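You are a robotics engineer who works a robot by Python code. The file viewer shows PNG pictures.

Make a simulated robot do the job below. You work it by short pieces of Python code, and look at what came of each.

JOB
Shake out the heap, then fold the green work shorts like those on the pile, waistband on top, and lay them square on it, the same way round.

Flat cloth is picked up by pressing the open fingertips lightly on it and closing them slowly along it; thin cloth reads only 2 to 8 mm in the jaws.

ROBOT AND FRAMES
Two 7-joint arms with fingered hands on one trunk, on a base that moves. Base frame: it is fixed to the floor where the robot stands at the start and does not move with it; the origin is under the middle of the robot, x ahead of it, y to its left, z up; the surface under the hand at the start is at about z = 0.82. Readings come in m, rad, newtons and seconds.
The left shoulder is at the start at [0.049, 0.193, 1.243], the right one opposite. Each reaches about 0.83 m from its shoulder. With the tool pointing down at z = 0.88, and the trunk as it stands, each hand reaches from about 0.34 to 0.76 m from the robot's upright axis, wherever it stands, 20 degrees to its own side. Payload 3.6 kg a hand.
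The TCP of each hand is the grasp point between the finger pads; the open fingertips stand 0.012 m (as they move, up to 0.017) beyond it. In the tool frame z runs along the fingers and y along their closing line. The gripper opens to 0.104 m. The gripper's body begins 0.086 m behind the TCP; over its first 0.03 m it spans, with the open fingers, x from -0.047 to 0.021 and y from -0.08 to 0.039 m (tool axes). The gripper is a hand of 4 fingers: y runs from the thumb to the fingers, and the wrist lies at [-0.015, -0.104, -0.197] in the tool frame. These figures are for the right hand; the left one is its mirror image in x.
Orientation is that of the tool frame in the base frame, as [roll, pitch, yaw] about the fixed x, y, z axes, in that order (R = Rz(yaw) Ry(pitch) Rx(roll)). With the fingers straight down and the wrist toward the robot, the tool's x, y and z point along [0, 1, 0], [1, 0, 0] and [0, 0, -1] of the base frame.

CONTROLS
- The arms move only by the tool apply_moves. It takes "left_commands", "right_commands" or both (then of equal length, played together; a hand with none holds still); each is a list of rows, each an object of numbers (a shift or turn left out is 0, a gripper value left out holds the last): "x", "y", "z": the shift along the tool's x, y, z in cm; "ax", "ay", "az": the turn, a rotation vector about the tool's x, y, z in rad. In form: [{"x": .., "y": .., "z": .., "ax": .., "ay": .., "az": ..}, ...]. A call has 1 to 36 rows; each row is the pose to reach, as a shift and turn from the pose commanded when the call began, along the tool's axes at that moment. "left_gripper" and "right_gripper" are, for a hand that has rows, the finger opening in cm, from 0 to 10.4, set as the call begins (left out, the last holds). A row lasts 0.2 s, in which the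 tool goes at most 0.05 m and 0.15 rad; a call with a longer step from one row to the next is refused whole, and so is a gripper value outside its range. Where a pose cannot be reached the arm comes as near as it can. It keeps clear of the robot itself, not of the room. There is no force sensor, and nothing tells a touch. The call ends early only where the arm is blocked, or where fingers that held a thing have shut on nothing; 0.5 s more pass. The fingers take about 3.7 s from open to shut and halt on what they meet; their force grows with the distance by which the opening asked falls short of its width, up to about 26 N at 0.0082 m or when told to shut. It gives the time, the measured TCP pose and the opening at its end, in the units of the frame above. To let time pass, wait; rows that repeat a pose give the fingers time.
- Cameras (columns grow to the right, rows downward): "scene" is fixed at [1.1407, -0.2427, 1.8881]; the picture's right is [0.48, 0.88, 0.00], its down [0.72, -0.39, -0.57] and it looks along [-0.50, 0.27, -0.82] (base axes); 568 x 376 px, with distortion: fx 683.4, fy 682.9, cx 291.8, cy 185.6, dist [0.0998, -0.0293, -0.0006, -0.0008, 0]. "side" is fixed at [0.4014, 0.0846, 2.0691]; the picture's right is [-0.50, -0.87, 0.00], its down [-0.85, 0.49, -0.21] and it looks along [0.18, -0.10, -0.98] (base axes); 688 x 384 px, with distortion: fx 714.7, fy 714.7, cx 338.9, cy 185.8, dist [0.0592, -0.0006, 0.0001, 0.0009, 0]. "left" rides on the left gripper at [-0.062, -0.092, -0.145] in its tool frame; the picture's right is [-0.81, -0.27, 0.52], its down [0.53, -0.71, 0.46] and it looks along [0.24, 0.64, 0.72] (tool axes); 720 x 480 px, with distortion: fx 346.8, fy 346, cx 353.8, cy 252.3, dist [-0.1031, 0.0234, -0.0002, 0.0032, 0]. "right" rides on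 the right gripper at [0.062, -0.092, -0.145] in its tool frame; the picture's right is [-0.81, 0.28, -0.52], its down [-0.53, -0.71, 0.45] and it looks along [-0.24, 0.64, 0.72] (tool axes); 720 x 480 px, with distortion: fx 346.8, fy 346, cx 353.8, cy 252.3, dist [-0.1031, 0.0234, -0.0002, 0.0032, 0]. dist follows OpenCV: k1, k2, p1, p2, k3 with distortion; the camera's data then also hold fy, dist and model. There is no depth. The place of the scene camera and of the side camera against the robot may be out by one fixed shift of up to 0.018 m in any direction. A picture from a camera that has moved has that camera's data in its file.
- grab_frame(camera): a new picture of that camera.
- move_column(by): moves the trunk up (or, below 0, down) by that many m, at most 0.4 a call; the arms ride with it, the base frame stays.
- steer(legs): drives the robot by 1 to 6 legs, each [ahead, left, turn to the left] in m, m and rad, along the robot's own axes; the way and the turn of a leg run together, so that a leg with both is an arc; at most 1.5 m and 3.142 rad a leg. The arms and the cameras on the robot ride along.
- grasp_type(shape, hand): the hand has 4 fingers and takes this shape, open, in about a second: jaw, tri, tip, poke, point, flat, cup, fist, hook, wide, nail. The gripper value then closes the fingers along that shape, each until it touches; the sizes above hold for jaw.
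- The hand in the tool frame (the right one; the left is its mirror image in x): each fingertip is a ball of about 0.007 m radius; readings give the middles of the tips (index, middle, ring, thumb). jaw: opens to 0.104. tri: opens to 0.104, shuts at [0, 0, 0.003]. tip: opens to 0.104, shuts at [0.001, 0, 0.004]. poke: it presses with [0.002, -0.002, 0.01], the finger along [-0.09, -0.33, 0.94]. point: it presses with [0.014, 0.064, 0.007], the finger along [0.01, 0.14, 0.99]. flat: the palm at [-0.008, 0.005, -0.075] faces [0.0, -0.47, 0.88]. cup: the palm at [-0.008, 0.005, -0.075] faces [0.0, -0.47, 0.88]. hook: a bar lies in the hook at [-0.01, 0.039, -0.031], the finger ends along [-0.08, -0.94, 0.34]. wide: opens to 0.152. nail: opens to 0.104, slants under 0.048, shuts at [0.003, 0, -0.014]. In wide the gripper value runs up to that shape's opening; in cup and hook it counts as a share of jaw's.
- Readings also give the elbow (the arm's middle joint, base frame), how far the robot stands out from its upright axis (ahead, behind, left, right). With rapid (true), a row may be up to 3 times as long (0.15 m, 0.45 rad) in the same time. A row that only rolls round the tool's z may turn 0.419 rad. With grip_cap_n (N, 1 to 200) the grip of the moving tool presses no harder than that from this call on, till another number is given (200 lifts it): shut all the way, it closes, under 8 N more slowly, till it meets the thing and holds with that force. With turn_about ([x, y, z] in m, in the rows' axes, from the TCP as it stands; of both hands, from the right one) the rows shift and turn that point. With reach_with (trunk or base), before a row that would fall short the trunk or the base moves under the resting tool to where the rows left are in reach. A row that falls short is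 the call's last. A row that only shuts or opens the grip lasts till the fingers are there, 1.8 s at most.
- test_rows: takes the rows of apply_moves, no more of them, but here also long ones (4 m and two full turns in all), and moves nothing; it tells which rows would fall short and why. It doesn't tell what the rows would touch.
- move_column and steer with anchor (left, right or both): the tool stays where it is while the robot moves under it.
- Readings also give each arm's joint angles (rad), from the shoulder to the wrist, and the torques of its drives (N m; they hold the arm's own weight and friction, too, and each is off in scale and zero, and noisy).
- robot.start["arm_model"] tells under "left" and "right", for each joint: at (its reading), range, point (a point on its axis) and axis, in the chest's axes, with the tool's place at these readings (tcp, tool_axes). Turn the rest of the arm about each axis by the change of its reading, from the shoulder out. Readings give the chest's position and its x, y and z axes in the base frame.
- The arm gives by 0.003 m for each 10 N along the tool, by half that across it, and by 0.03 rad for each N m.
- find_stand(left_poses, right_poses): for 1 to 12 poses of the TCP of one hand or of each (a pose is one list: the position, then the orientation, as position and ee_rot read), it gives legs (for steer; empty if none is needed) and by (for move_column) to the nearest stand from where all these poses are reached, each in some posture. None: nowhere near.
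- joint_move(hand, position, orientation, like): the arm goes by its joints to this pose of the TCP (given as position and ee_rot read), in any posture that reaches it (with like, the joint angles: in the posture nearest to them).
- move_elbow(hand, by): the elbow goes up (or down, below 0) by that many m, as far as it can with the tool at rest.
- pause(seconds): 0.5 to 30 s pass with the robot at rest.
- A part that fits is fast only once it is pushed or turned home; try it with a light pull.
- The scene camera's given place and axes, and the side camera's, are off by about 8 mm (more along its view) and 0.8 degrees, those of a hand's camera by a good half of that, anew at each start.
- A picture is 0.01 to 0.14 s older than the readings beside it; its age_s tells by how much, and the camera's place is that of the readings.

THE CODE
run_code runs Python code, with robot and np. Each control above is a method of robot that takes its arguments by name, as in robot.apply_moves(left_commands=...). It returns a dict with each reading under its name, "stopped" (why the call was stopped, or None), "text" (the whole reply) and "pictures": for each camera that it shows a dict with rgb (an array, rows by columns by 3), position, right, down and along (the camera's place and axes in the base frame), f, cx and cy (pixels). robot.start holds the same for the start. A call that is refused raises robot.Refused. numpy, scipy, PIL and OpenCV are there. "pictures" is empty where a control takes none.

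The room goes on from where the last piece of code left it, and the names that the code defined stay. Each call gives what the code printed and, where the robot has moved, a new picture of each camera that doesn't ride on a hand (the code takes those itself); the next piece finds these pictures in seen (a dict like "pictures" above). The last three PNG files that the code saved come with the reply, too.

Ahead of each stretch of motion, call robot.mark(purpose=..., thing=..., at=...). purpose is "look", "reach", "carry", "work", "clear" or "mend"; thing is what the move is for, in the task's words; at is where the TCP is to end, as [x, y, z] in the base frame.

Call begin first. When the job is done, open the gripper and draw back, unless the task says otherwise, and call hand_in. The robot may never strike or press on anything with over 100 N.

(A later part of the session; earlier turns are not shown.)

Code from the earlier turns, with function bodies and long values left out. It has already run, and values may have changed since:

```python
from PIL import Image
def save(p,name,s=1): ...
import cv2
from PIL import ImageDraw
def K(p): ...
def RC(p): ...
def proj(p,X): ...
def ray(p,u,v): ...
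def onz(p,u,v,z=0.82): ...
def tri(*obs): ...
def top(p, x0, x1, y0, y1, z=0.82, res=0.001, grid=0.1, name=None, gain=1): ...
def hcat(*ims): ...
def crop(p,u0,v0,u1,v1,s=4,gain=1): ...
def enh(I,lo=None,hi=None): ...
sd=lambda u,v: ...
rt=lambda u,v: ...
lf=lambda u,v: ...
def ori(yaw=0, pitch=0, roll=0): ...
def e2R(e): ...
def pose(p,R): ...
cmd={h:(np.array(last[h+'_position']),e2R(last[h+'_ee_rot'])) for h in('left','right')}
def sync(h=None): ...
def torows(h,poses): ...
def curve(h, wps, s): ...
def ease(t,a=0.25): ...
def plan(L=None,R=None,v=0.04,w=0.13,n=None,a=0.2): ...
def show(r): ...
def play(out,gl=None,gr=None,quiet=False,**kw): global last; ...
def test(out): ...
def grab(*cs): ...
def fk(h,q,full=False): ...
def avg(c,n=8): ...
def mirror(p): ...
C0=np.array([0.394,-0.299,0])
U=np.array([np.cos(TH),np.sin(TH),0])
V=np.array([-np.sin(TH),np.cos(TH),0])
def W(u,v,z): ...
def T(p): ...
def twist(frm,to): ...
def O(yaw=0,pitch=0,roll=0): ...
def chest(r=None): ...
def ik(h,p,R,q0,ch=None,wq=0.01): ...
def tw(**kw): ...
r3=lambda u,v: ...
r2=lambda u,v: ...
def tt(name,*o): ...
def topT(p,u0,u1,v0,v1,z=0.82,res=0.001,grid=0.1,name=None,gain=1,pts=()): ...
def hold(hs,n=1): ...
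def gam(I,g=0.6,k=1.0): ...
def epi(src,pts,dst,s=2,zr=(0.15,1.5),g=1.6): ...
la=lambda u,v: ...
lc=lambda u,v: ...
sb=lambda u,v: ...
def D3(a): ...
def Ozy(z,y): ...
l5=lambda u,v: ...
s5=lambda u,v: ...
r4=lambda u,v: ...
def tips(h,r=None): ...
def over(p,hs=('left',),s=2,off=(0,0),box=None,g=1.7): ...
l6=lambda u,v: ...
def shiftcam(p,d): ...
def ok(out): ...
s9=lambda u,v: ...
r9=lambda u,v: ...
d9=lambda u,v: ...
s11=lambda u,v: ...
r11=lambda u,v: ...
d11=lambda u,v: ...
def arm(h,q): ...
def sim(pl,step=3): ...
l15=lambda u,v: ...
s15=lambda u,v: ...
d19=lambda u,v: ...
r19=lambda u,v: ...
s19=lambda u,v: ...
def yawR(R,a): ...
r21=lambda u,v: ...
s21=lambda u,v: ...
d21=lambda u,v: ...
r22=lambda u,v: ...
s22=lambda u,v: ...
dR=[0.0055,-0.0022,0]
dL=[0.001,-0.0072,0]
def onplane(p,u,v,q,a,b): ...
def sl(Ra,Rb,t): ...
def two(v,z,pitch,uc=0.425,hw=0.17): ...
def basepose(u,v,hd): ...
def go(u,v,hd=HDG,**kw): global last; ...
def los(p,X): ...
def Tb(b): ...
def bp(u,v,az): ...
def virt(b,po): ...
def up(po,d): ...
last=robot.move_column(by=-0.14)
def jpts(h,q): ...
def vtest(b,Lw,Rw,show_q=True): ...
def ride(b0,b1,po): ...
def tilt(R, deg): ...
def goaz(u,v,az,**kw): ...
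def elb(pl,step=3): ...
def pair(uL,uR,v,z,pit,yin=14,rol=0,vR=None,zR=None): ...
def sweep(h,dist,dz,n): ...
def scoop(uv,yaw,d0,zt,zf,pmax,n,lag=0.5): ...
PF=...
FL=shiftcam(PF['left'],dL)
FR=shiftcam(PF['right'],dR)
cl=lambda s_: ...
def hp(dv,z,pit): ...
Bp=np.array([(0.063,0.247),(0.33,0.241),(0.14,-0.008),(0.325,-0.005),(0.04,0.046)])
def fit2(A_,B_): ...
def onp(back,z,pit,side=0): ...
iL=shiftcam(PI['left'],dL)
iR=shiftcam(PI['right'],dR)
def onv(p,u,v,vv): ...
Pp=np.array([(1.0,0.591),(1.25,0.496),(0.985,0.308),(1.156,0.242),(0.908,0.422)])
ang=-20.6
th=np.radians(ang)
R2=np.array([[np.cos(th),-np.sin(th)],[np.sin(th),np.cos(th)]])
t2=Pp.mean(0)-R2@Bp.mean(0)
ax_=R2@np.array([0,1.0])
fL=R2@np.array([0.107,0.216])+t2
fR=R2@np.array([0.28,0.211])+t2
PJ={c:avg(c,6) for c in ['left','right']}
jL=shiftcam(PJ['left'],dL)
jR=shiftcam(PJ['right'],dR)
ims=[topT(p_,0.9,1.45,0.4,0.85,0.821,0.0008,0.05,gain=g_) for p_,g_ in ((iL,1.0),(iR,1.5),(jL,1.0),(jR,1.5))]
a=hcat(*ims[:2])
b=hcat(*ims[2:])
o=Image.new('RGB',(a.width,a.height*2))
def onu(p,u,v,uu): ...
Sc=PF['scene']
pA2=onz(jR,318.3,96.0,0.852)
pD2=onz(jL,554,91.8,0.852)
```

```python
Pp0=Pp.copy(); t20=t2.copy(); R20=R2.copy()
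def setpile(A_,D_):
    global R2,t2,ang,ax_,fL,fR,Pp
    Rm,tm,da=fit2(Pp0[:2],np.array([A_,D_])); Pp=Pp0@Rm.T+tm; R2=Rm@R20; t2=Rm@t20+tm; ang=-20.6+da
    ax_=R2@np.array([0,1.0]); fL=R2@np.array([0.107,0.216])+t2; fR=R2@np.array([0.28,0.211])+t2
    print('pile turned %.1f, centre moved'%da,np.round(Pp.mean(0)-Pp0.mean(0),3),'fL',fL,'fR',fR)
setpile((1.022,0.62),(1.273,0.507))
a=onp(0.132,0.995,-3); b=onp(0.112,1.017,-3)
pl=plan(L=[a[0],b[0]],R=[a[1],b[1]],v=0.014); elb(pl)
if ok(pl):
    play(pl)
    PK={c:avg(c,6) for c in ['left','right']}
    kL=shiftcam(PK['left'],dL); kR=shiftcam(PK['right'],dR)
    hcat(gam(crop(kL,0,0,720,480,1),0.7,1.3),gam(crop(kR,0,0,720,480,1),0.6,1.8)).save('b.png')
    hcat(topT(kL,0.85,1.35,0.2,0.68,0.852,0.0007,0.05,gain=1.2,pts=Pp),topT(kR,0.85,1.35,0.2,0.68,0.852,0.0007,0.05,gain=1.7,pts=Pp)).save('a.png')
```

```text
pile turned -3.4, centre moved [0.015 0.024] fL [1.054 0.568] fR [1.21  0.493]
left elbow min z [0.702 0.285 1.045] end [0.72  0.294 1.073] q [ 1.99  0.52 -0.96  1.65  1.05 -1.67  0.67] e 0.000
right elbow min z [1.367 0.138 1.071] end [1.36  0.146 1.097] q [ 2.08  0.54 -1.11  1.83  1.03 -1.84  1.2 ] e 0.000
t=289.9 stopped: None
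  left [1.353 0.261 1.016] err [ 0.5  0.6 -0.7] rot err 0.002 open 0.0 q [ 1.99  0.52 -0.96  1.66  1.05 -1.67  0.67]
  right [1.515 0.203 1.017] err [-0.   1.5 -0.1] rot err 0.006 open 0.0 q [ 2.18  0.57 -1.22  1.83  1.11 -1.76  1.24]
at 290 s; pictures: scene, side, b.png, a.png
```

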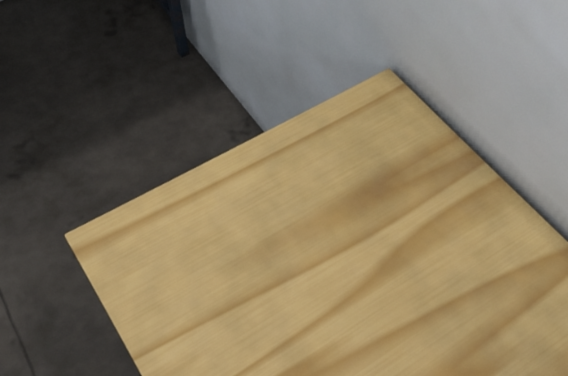

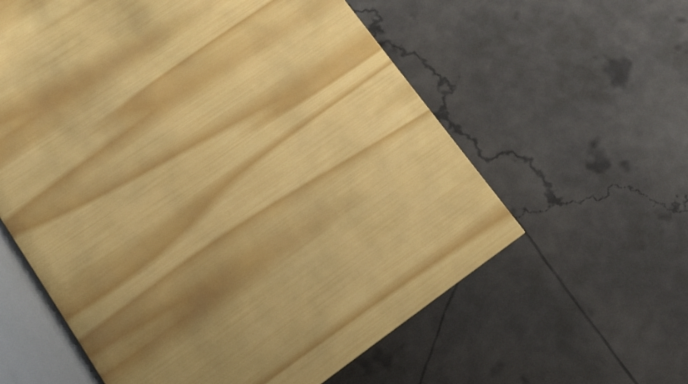

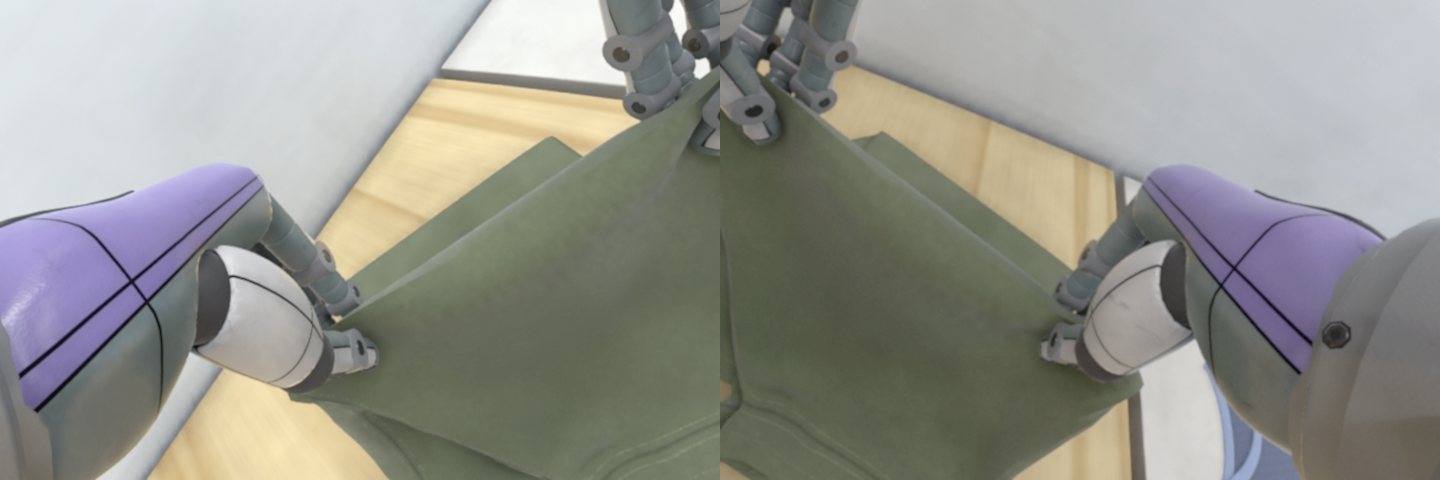

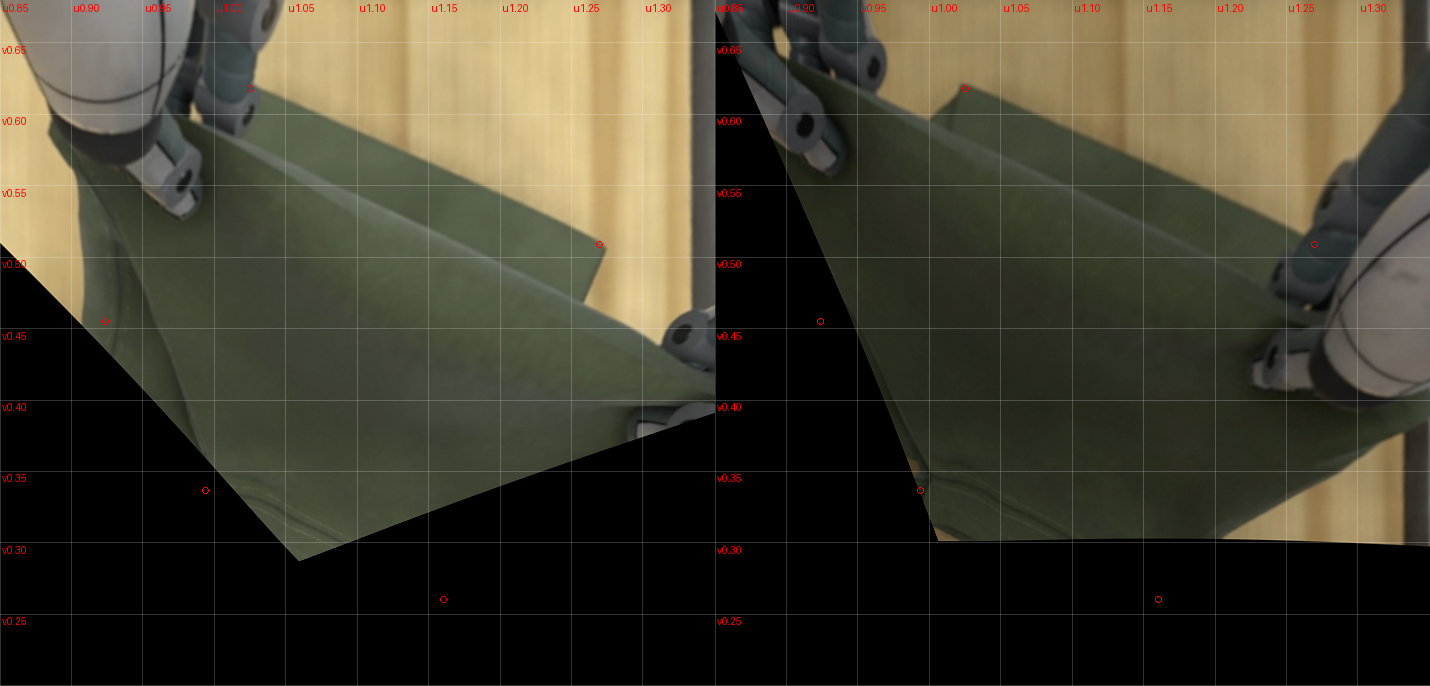

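```python
a=onp(0.088,1.012,-4); b=onp(0.042,0.955,-8); e=onp(0.0,0.885,-15)
print(ok(plan(L=[a[0],b[0],e[0]],R=[a[1],b[1],e[1]])))
pl=plan(L=[a[0],b[0]],R=[a[1],b[1]],v=0.014); elb(pl)
def shot(zs=0.852):
    global kL,kR
    kL=shiftcam(avg('left',6),dL); kR=shiftcam(avg('right',6),dR)
    hcat(gam(crop(kL,0,0,720,480,1),0.7,1.3),gam(crop(kR,0,0,720,480,1),0.6,1.8)).save('b.png')
    hcat(topT(kL,0.85,1.35,0.2,0.68,zs,0.0007,0.05,gain=1.2,pts=Pp),topT(kR,0.85,1.35,0.2,0.68,zs,0.0007,0.05,gain=1.7,pts=Pp)).save('a.png')
if ok(pl):
    play(pl); shot()
```

```text
True
left elbow min z [0.775 0.301 1.064] end [0.775 0.301 1.064] q [ 1.98  0.34 -1.03  1.23  1.   -1.51  0.47] e 0.000
right elbow min z [1.351 0.155 1.093] end [1.351 0.155 1.093] q [ 2.09  0.51 -1.28  1.5   1.06 -1.59  1.04] e 0.000
t=292.7 stopped: None
  left [1.376 0.329 0.954] err [ 0.4  1.3 -0.7] rot err 0.006 open 0.0 q [ 1.97  0.34 -1.02  1.23  0.98 -1.52  0.47]
  right [1.538 0.269 0.955] err [ 0.3  1.8 -0.4] rot err 0.009 open 0.0 q [ 2.08  0.5  -1.26  1.5   1.04 -1.59  1.03]
at 293 s; pictures: scene, side, b.png, a.png
```

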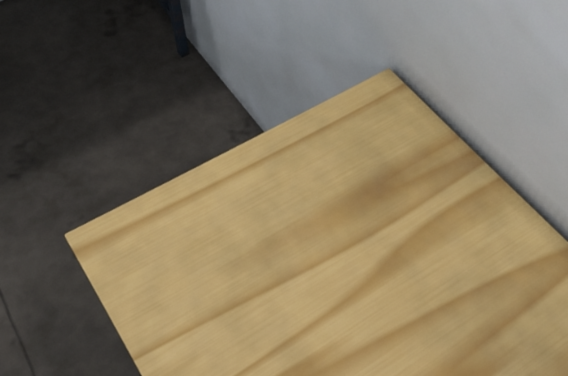

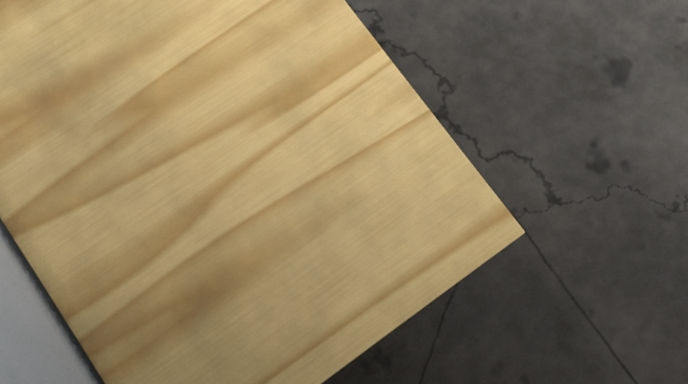

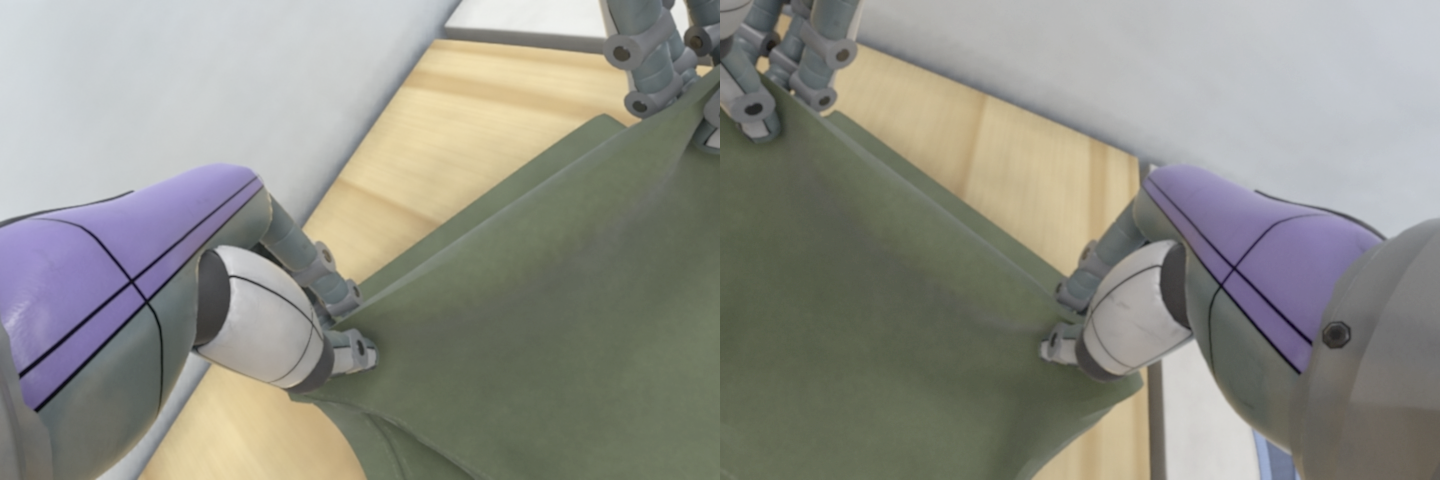

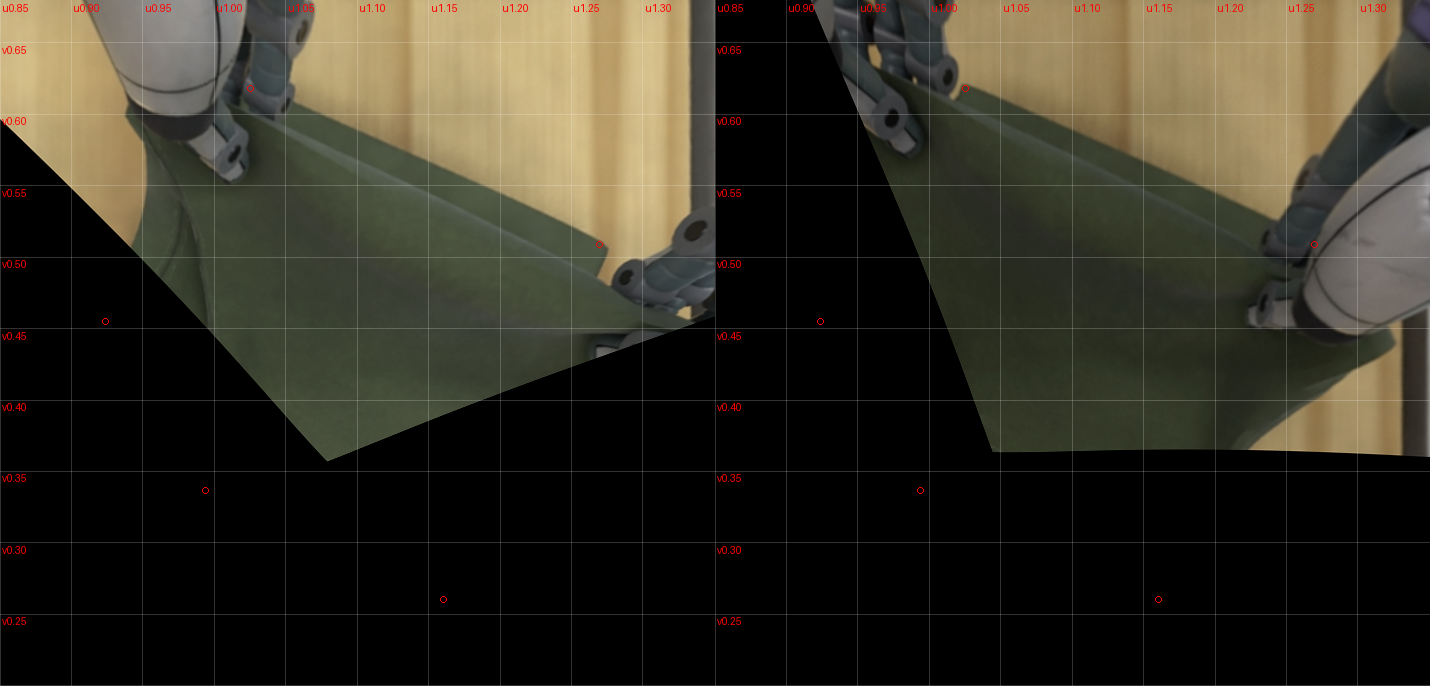

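```python
e=onp(0.0,0.886,-16,side=-0.002)
pl=plan(L=[e[0]],R=[e[1]],v=0.014); elb(pl)
if ok(pl):
    play(pl); shot()
```

```text
left elbow min z [0.808 0.3   1.062] end [0.861 0.293 1.073] q [ 2.01  0.07 -1.05  0.58  1.01 -1.37  0.18] e 0.000
right elbow min z [1.312 0.178 1.067] end [1.312 0.178 1.067] q [ 2.01  0.36 -1.29  1.1   1.08 -1.47  0.82] e 0.000
t=295.1 stopped: None
  left [1.387 0.368 0.886] err [0.4 0.9 0.4] rot err 0.004 open 0.0 q [ 2.01  0.06 -1.04  0.57  1.   -1.37  0.17]
  right [1.549 0.308 0.886] err [0.2 0.4 0.1] rot err 0.006 open 0.0 q [ 2.01  0.36 -1.29  1.08  1.09 -1.47  0.81]
at 296 s; pictures: scene, side, b.png, a.png
```

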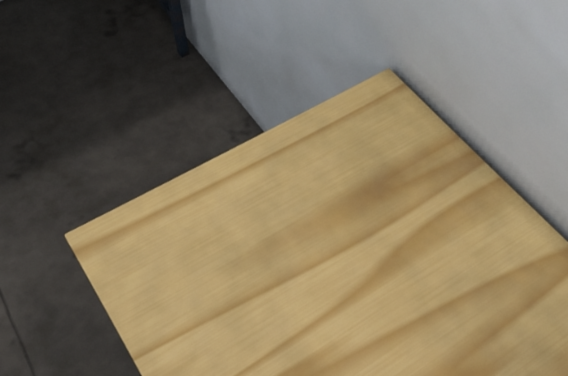

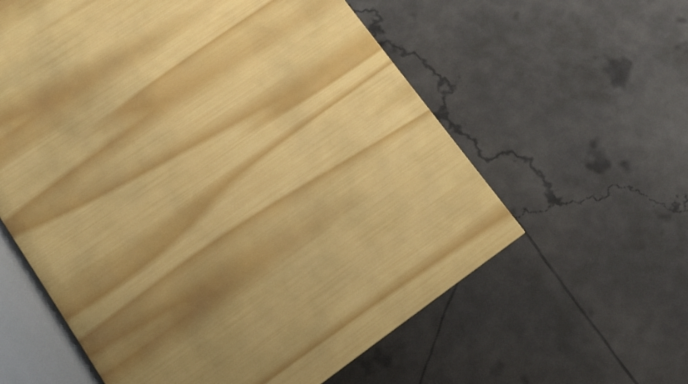

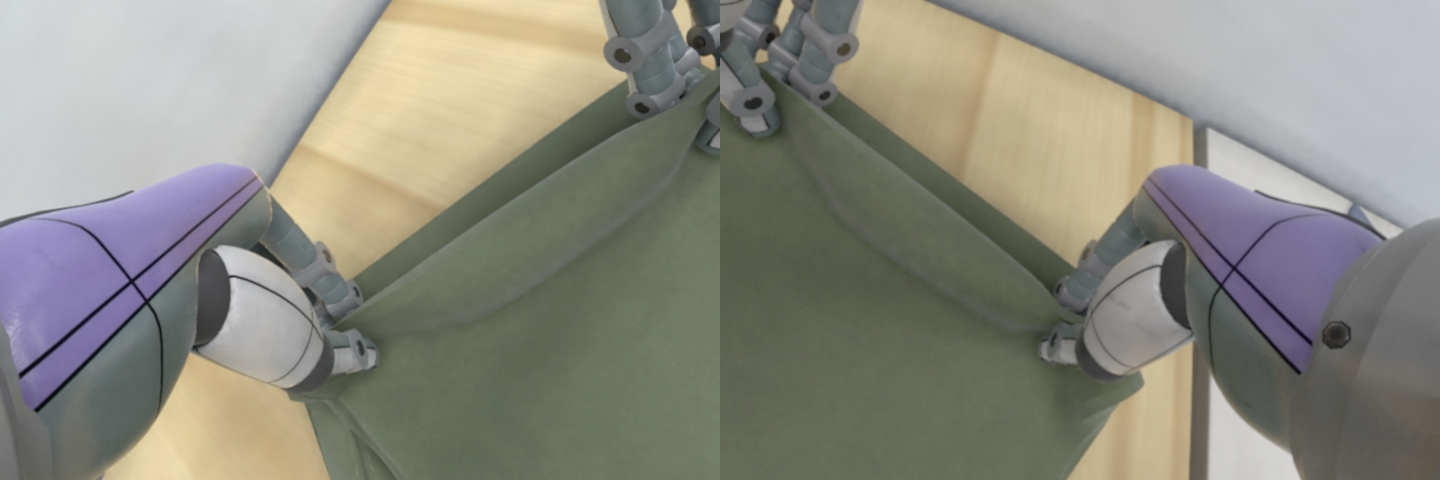

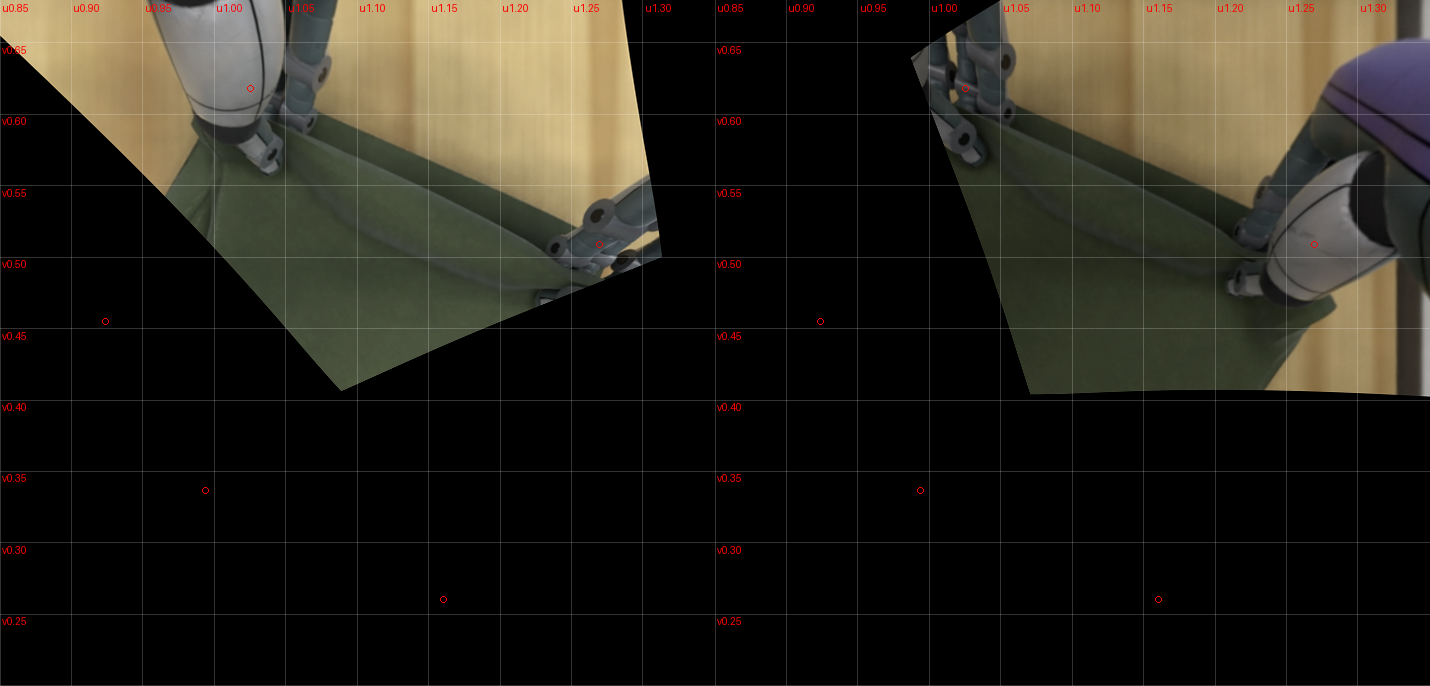

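```python
o1=onp(-0.012,0.889,-13,side=-0.002)
pl=plan(L=[o1[0]],R=[o1[1]],n=8); pl={h:v_+[v_[-1]]*5 for h,v_ in pl.items()}
o2=onp(-0.016,0.93,-8); o3=onp(0.06,1.02,-3); o3=((o3[0][0]-0.03*D3((0.91,-0.41,0)),o3[0][1]),(o3[1][0]+0.03*D3((0.91,-0.41,0)),o3[1][1]))
if ok(pl) and ok(plan(L=[o1[0],o2[0],o3[0]],R=[o1[1],o2[1],o3[1]])):
    robot.mark(purpose='clear',thing='folded green work shorts on the pile',at=o3[1][0].tolist())
    play(pl,gl=7.2,gr=7.2)
    k0L=avg('left',3); k0R=avg('right',3)
    hcat(gam(crop(k0L,0,0,720,480,1),0.7,1.3),gam(crop(k0R,0,0,720,480,1),0.6,1.8)).save('c.png')
```

```text
t=298.3 stopped: None
  left [1.391 0.38  0.889] err [ 0.1  0.8 -0.2] rot err 0.004 open 0.0705 q [ 2.01  0.06 -1.03  0.56  0.98 -1.31  0.17]
  right [1.553 0.32  0.889] err [ 0.4  1.1 -0.3] rot err 0.005 open 0.0715 q [ 2.01  0.36 -1.3   1.08  1.06 -1.43  0.81]
at 298 s; pictures: scene, side, c.png
```

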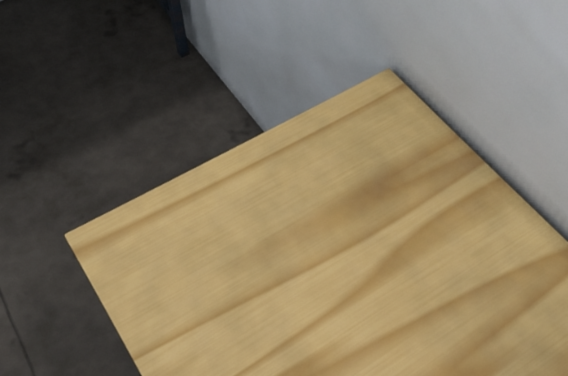

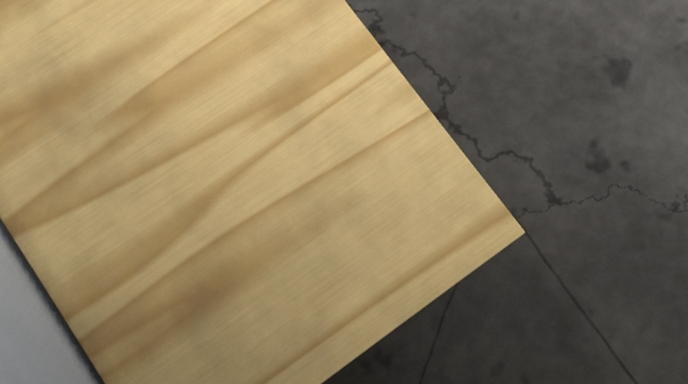

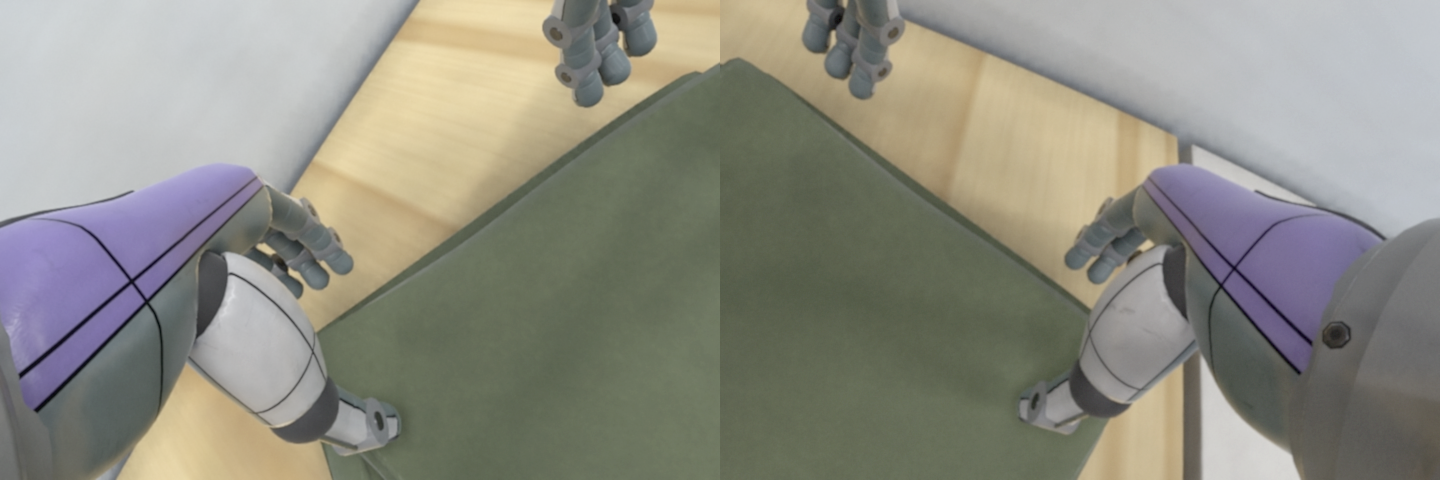

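```python
sd=D3((0.91,-0.41,0))
o2=onp(-0.014,0.94,-8); o3=onp(0.16,1.07,0); o3=((o3[0][0]-0.05*sd,o3[0][1]),(o3[1][0]+0.06*sd,o3[1][1]))
pl=plan(L=[o2[0],o3[0]],R=[o2[1],o3[1]],v=0.035); elb(pl)
if ok(pl):
    robot.mark(purpose='clear',thing='folded green work shorts on the pile',at=o3[1][0].tolist())
    play(pl); shot(0.868)
    I=hcat(gam(crop(kL,250,0,720,480,1),0.6,1.3),gam(crop(kR,0,0,470,480,1),0.55,1.9)); I.resize((I.width*3//2,I.height*3//2),Image.BICUBIC).save('b.png')
```

```text
left elbow min z [0.858 0.294 1.075] end [0.669 0.28  1.085] q [ 2.01  0.68 -0.81  1.82  1.16 -1.77  0.65] e 0.000
right elbow min z [1.314 0.177 1.073] end [1.407 0.096 1.139] q [ 2.25  0.75 -1.11  2.07  1.24 -1.89  1.28] e 0.000
t=300.8 stopped: None
  left [1.291 0.232 1.069] err [ 0.2  0.9 -0.9] rot err 0.004 open 0.0705 q [ 2.03  0.69 -0.84  1.82  1.17 -1.75  0.65]
  right [1.557 0.137 1.069] err [ 0.4  0.8 -0.7] rot err 0.002 open 0.0715 q [ 2.37  0.79 -1.26  2.07  1.3  -1.79  1.31]
at 301 s; pictures: scene, side, a.png, b.png
```

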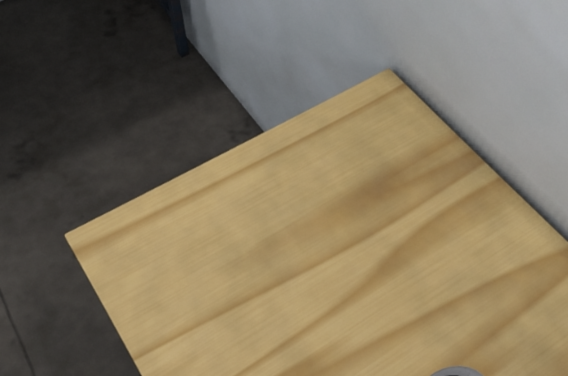

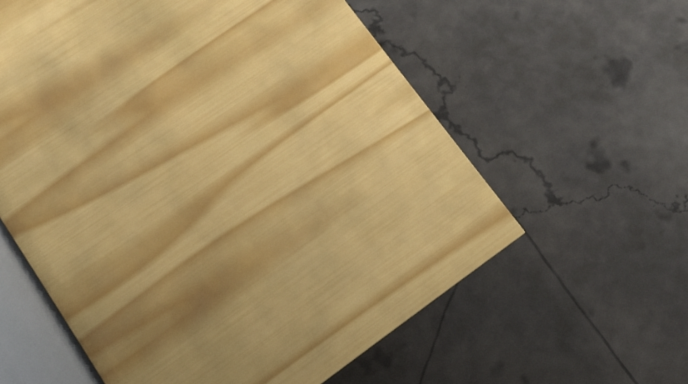

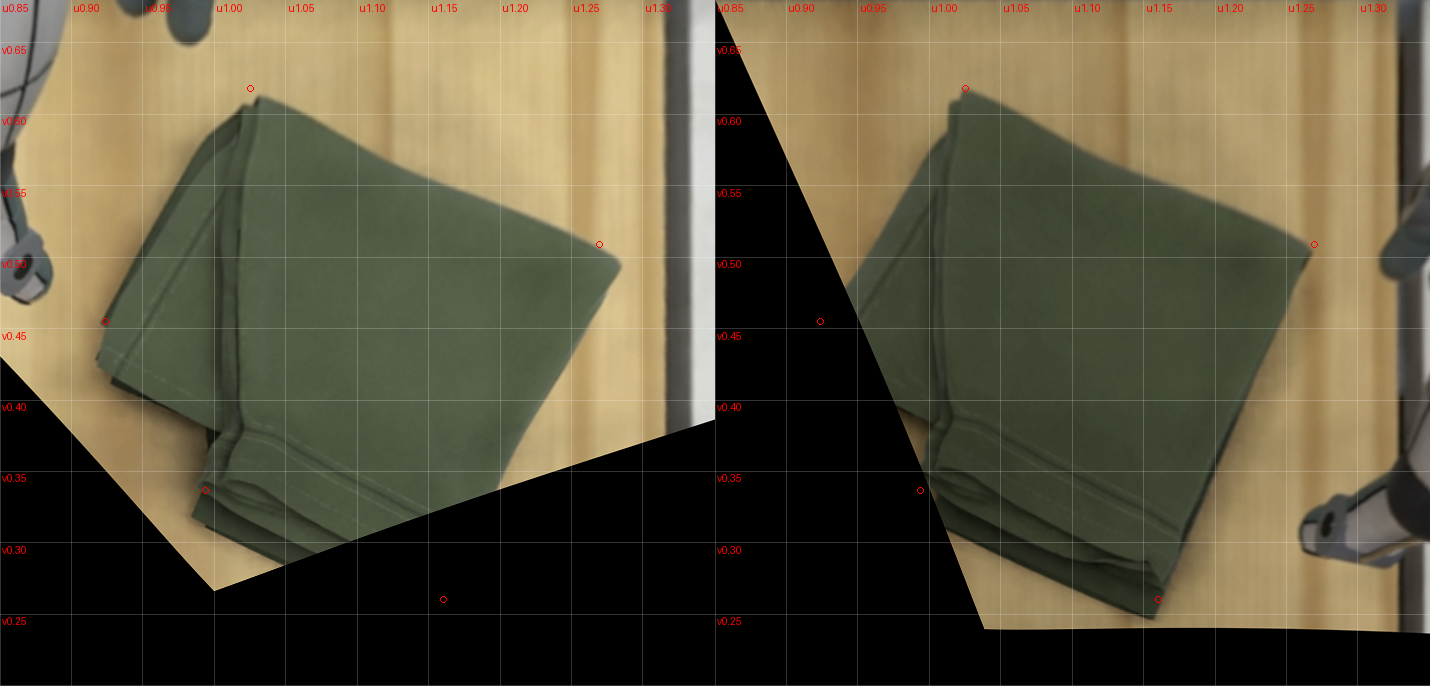

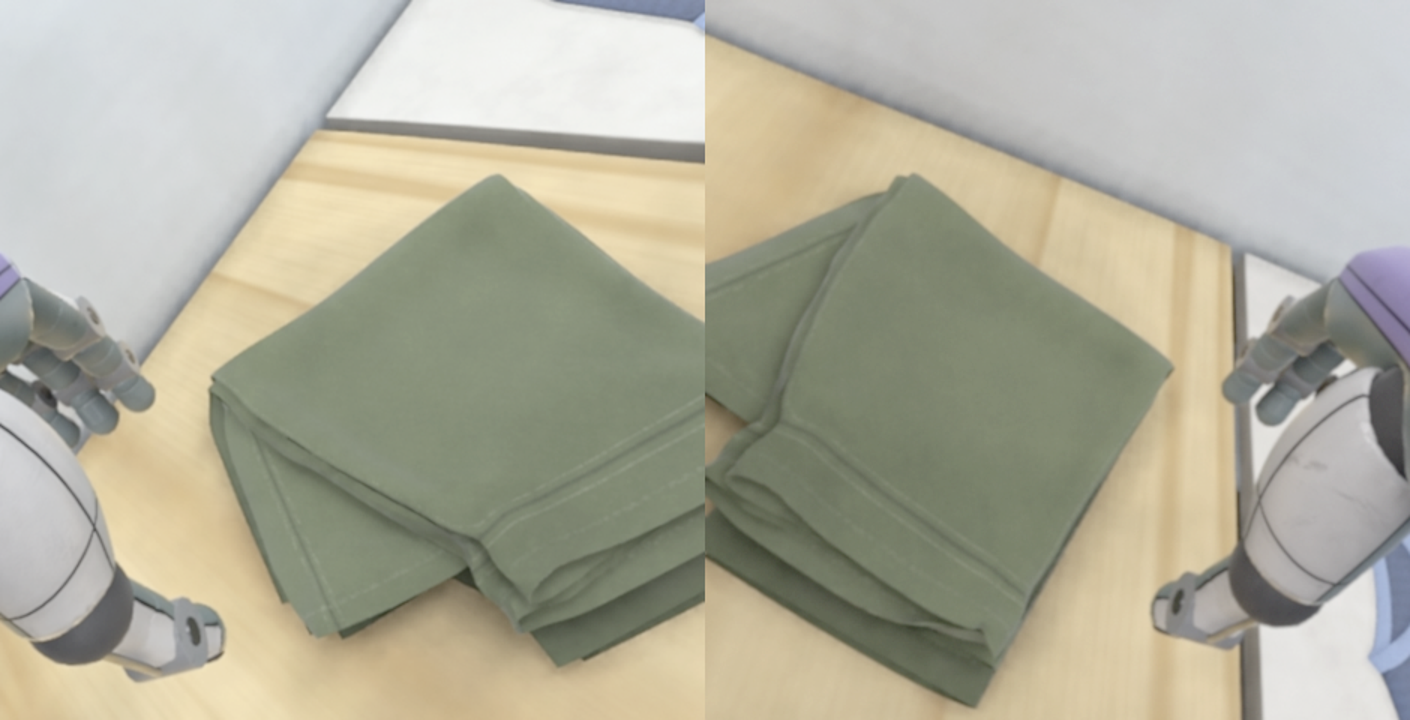

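```python
bA=tt('bundle A',(kL,391.7,249.7),(kR,138.3,116.3)); bD=tt('bundle D',(kL,581.7,116.3),(kR,311.7,245)); bC=tt('bundle C top',(kL,605,396.3),(kR,15,318.3))
print('bundle B',T(onz(kR,191.7,443,0.862)),'bundle C inner',T(onz(kL,597,421,0.858)),'bundle E',T(onz(kL,459,424,0.852)))
qC=T(onz(kL,621.7,443.7,0.846)); qB=T(onz(kR,181,471,0.846)); print('pile C',qC,'pile B',qB)
print('pile now (model)',Pp.round(3).tolist()); print('pile at first',Pp0.round(3).tolist())
an=lambda a_,b_:np.degrees(np.arctan2(b_[1]-a_[1],b_[0]-a_[0]))
print('fold angle bundle %.1f pile %.1f ; waist angle pile %.1f'%(an(T(bA),T(bD)),an(Pp[0],Pp[1]),an(qC,qB)))
kL=shiftcam(avg('left',10),dL); kR=shiftcam(avg('right',10),dR)
hcat(gam(crop(kL,370,230,720,480,2),0.55,1.4),gam(crop(kR,0,230,350,480,2),0.5,2.0)).save('a.png')
```

```text
bundle A [1.029 0.597 0.886] [0.2 0.2]
bundle D [1.25  0.477 0.905] [0.6 0.6]
bundle C top [1.008 0.345 0.881] [2.3 2.3]
bundle B [1.163 0.269 0.862] bundle C inner [0.989 0.34  0.858] bundle E [0.915 0.43  0.852]
pile C [0.985 0.318 0.846] pile B [1.16  0.246 0.846]
pile now (model) [[1.026, 0.618], [1.269, 0.509], [0.994, 0.337], [1.16, 0.261], [0.924, 0.455]]
pile at first [[1.0, 0.591], [1.25, 0.496], [0.985, 0.308], [1.156, 0.242], [0.908, 0.422]]
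fold angle bundle -28.3 pile -24.2 ; waist angle pile -22.3
at 301 s; pictures: a.png
```

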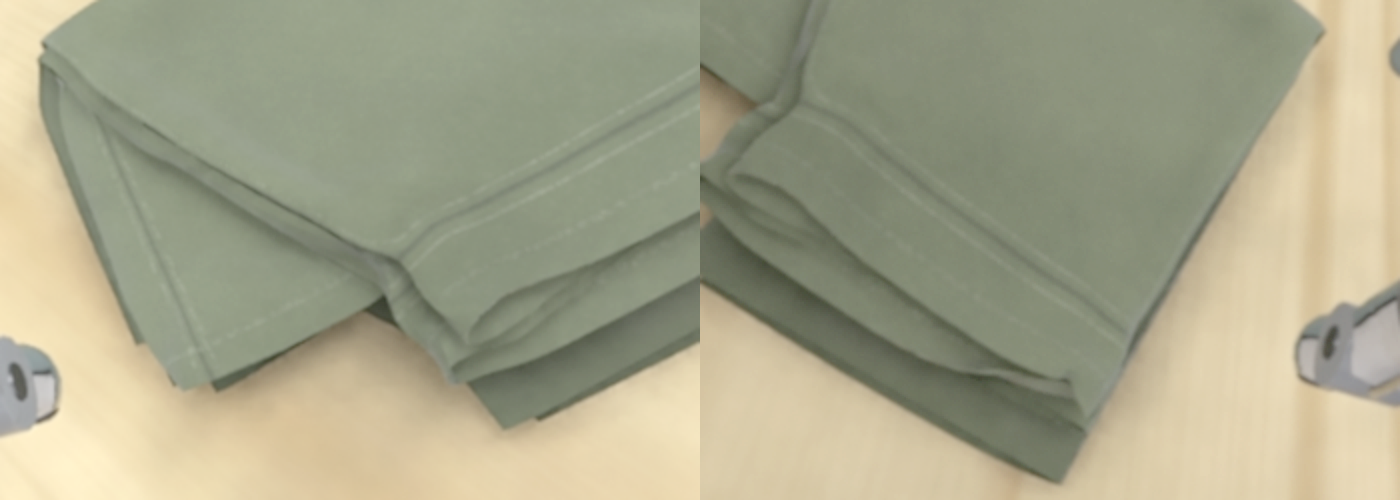

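```python
kL=shiftcam(avg('left',24),dL); kR=shiftcam(avg('right',24),dR)
zs=np.arange(0.845,0.92,0.003); sc_=[]
for z in zs:
    g2=[]
    for p_ in (kL,kR):
        a_=np.array(topT(p_,0.9,1.3,0.24,0.64,z,0.001,0)).astype(np.float32).mean(2)
        a_=cv2.GaussianBlur(a_,(0,0),1.5)-cv2.GaussianBlur(a_,(0,0),7); g2.append(a_)
    f_=lambda x_:cv2.GaussianBlur(x_,(0,0),11)
    sc_.append(f_(g2[0]*g2[1])/np.sqrt(f_(g2[0]**2)*f_(g2[1]**2)+1e-4))
sc_=np.array(sc_); zb=zs[sc_.argmax(0)]; cb=sc_.max(0)
for vv in np.arange(0.58,0.29,-0.03):
    print('v%.2f'%vv,' '.join(('%3d'%round((zb[int((0.64-vv)*1000),int((uu-0.9)*1000)]-0.851)*1000) if cb[int((0.64-vv)*1000),int((uu-0.9)*1000)]>0.55 else '  .') for uu in np.arange(0.96,1.27,0.03)))
hcat(gam(crop(kL,360,90,720,480,2),0.9,2.0),gam(crop(kR,0,90,360,480,2),0.9,3.2)).save('a.png')
```

```text
v0.58  -6  -6   .  30  15  -6  -6   6  -3  -6  -6
v0.55  -6   .   .  60  30  33  27  36  30   9  -6
v0.52  -6   .   .   .  57  60  54  54  48  18  -3
v0.49   .  21   .   .   .  69  66  66  51  51  45
v0.46   .  21   .   .   .   .   .  30  48  51   .
v0.43   .   .   .   .   .   .   .   .  39  42   .
v0.40   .   .  27   .   .   .   .  30  27   .  -6
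v0.37   .   .   .   .   .   .   .   .  21   .   .
v0.34   .   .   .   .   .   .   .   .   .   .   .
v0.31   .   .   .   .   .   .   .   .   .   .   .
at 301 s; pictures: a.png
```

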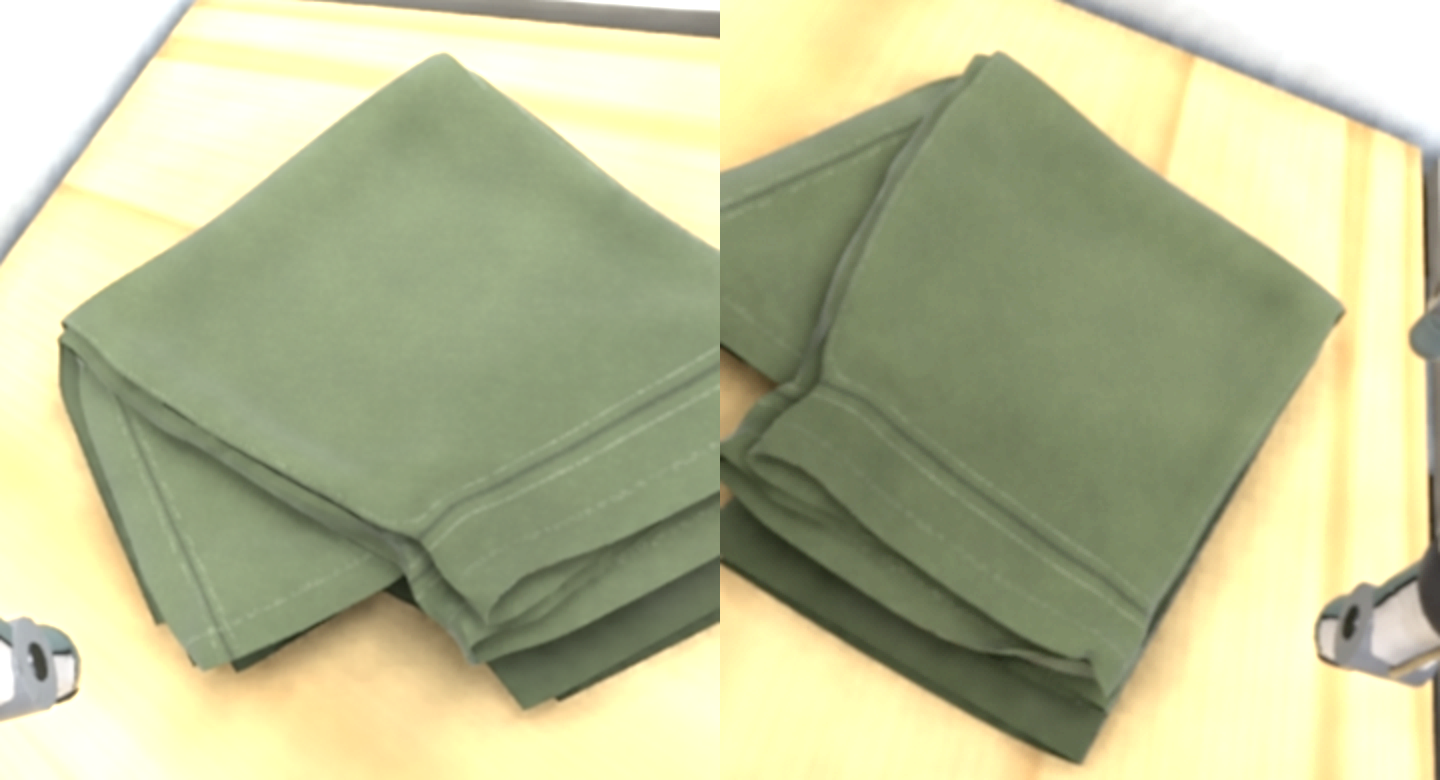

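```python
tt('D before carry',(FL,482,133),(PF['scene'],275.5,300),(PF['side'],307.5,160))
tt('D before carry',(FL,482,133),(PF['side'],308,159))
tt('A before carry',(FR,197,108),(PF['scene'],201,190.5),(PF['side'],391.5,281))
# band seam ends and side edge points now
tt('band seam left now',(kL,570,357),(kR,52,283))
hcat(gam(crop(kL,540,95,640,175,7),0.8,1.6),gam(crop(kR,250,200,350,280,7),0.8,2.6)).save('a.png')
```

```text
D before carry [0.33  0.241 0.84 ] [8.8 6.4 8.2]
D before carry [0.335 0.244 0.835] [6.2 6.2]
A before carry [0.063 0.247 0.839] [4.9 3.7 8.1]
band seam left now [1.022 0.38  0.88 ] [1.9 1.9]
at 301 s; pictures: a.png
```

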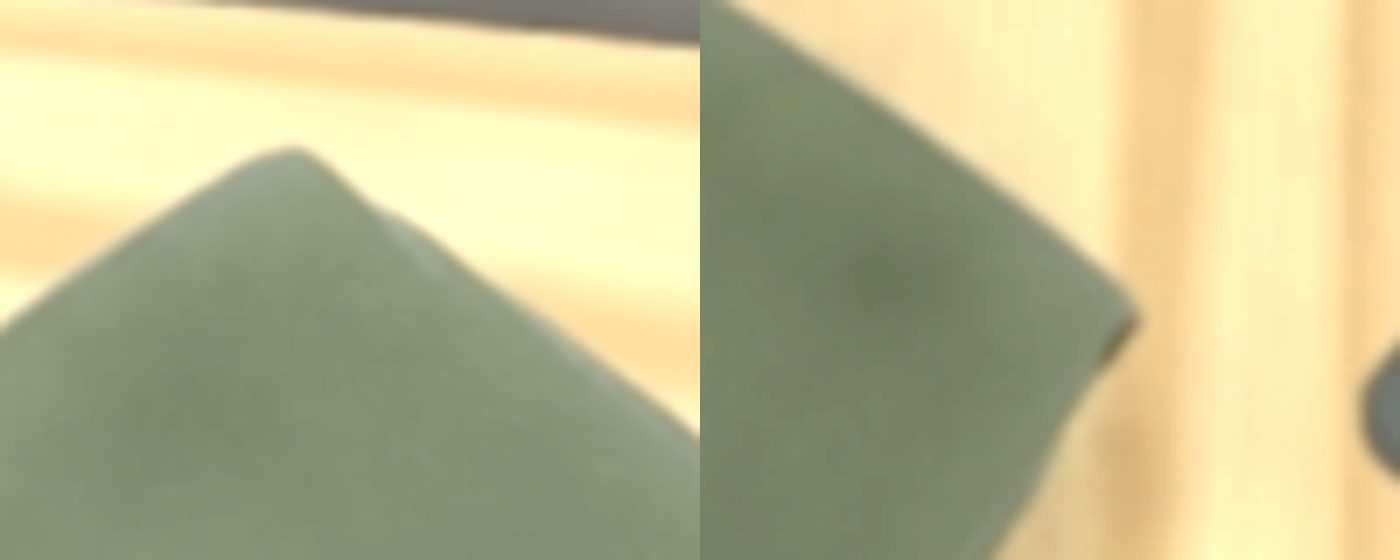

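```python
k0Ls=shiftcam(k0L,dL); k0Rs=shiftcam(k0R,dR)
org=np.array([1.022,0.62]); ex=np.array([0.912,-0.410]); ey=np.array([0.410,0.912])
def rect(p_,z,g_):
    xs=np.arange(-0.03,0.31,0.0005); ys=np.arange(0.03,-0.07,-0.0005); YY,XX=np.meshgrid(ys,xs,indexing='ij')
    q_=org+XX.ravel()[:,None]*ex+YY.ravel()[:,None]*ey; X_=C0+q_[:,:1]*U+q_[:,1:]*V+np.array([0,0,z])
    uv=proj(p_,X_).astype(np.float32); im=cv2.remap(p_['rgb'],uv[:,0].reshape(XX.shape),uv[:,1].reshape(XX.shape),cv2.INTER_CUBIC)
    I=gam(Image.fromarray(im),0.8,g_); D=ImageDraw.Draw(I,'RGBA')
    for y_ in (0,-0.02,-0.04): D.line([(0,(0.03-y_)/0.0005),(I.width,(0.03-y_)/0.0005)],fill=(255,0,0,90))
    return I
rows=[hcat(rect(a_,0.88,1.7),rect(b_,0.88,2.4)) for a_,b_ in ((k0Ls,k0Rs),(kL,kR))]
o=Image.new('RGB',(rows[0].width,rows[0].height*2)); o.paste(rows[0],(0,0)); o.paste(rows[1],(0,rows[0].height)); o.save('a.png')
for p_ in (k0Ls,k0Rs,kL,kR):
    c_=T(p_['position']); print(round((c_[:2]-org)@ex,3),round((c_[:2]-org)@ey,3),c_[2].round(3))
```

```text
0.112 -0.078 1.052
0.167 -0.083 1.054
0.063 -0.285 1.217
0.231 -0.291 1.219
at 301 s; pictures: a.png
```

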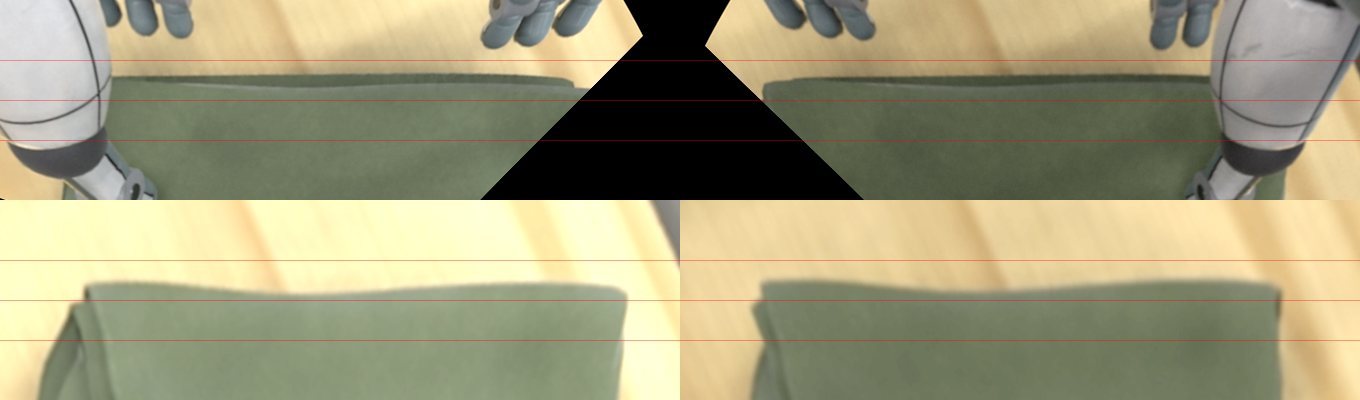

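```python
robot.mark(purpose='clear',thing='pile with the folded green work shorts',at=(cmd['right'][0]-0.25*np.array([np.cos(1.437),np.sin(1.437),0])).tolist())
last=robot.steer(legs=[[-0.25,0,0]]); sync(); print(last['stopped'],T(cmd['left'][0]),T(cmd['right'][0]),last['left_opening'],last['right_opening'])
shot(0.86)
I=hcat(gam(crop(kL,250,0,650,330,2),0.7,1.2),gam(crop(kR,70,0,470,330,2),0.6,1.9)); I.save('b.png')
```

```text
None [0.887 0.204 1.069] [1.144 0.085 1.069] 0.0705 0.0715
at 303 s; pictures: scene, side, a.png, b.png
```

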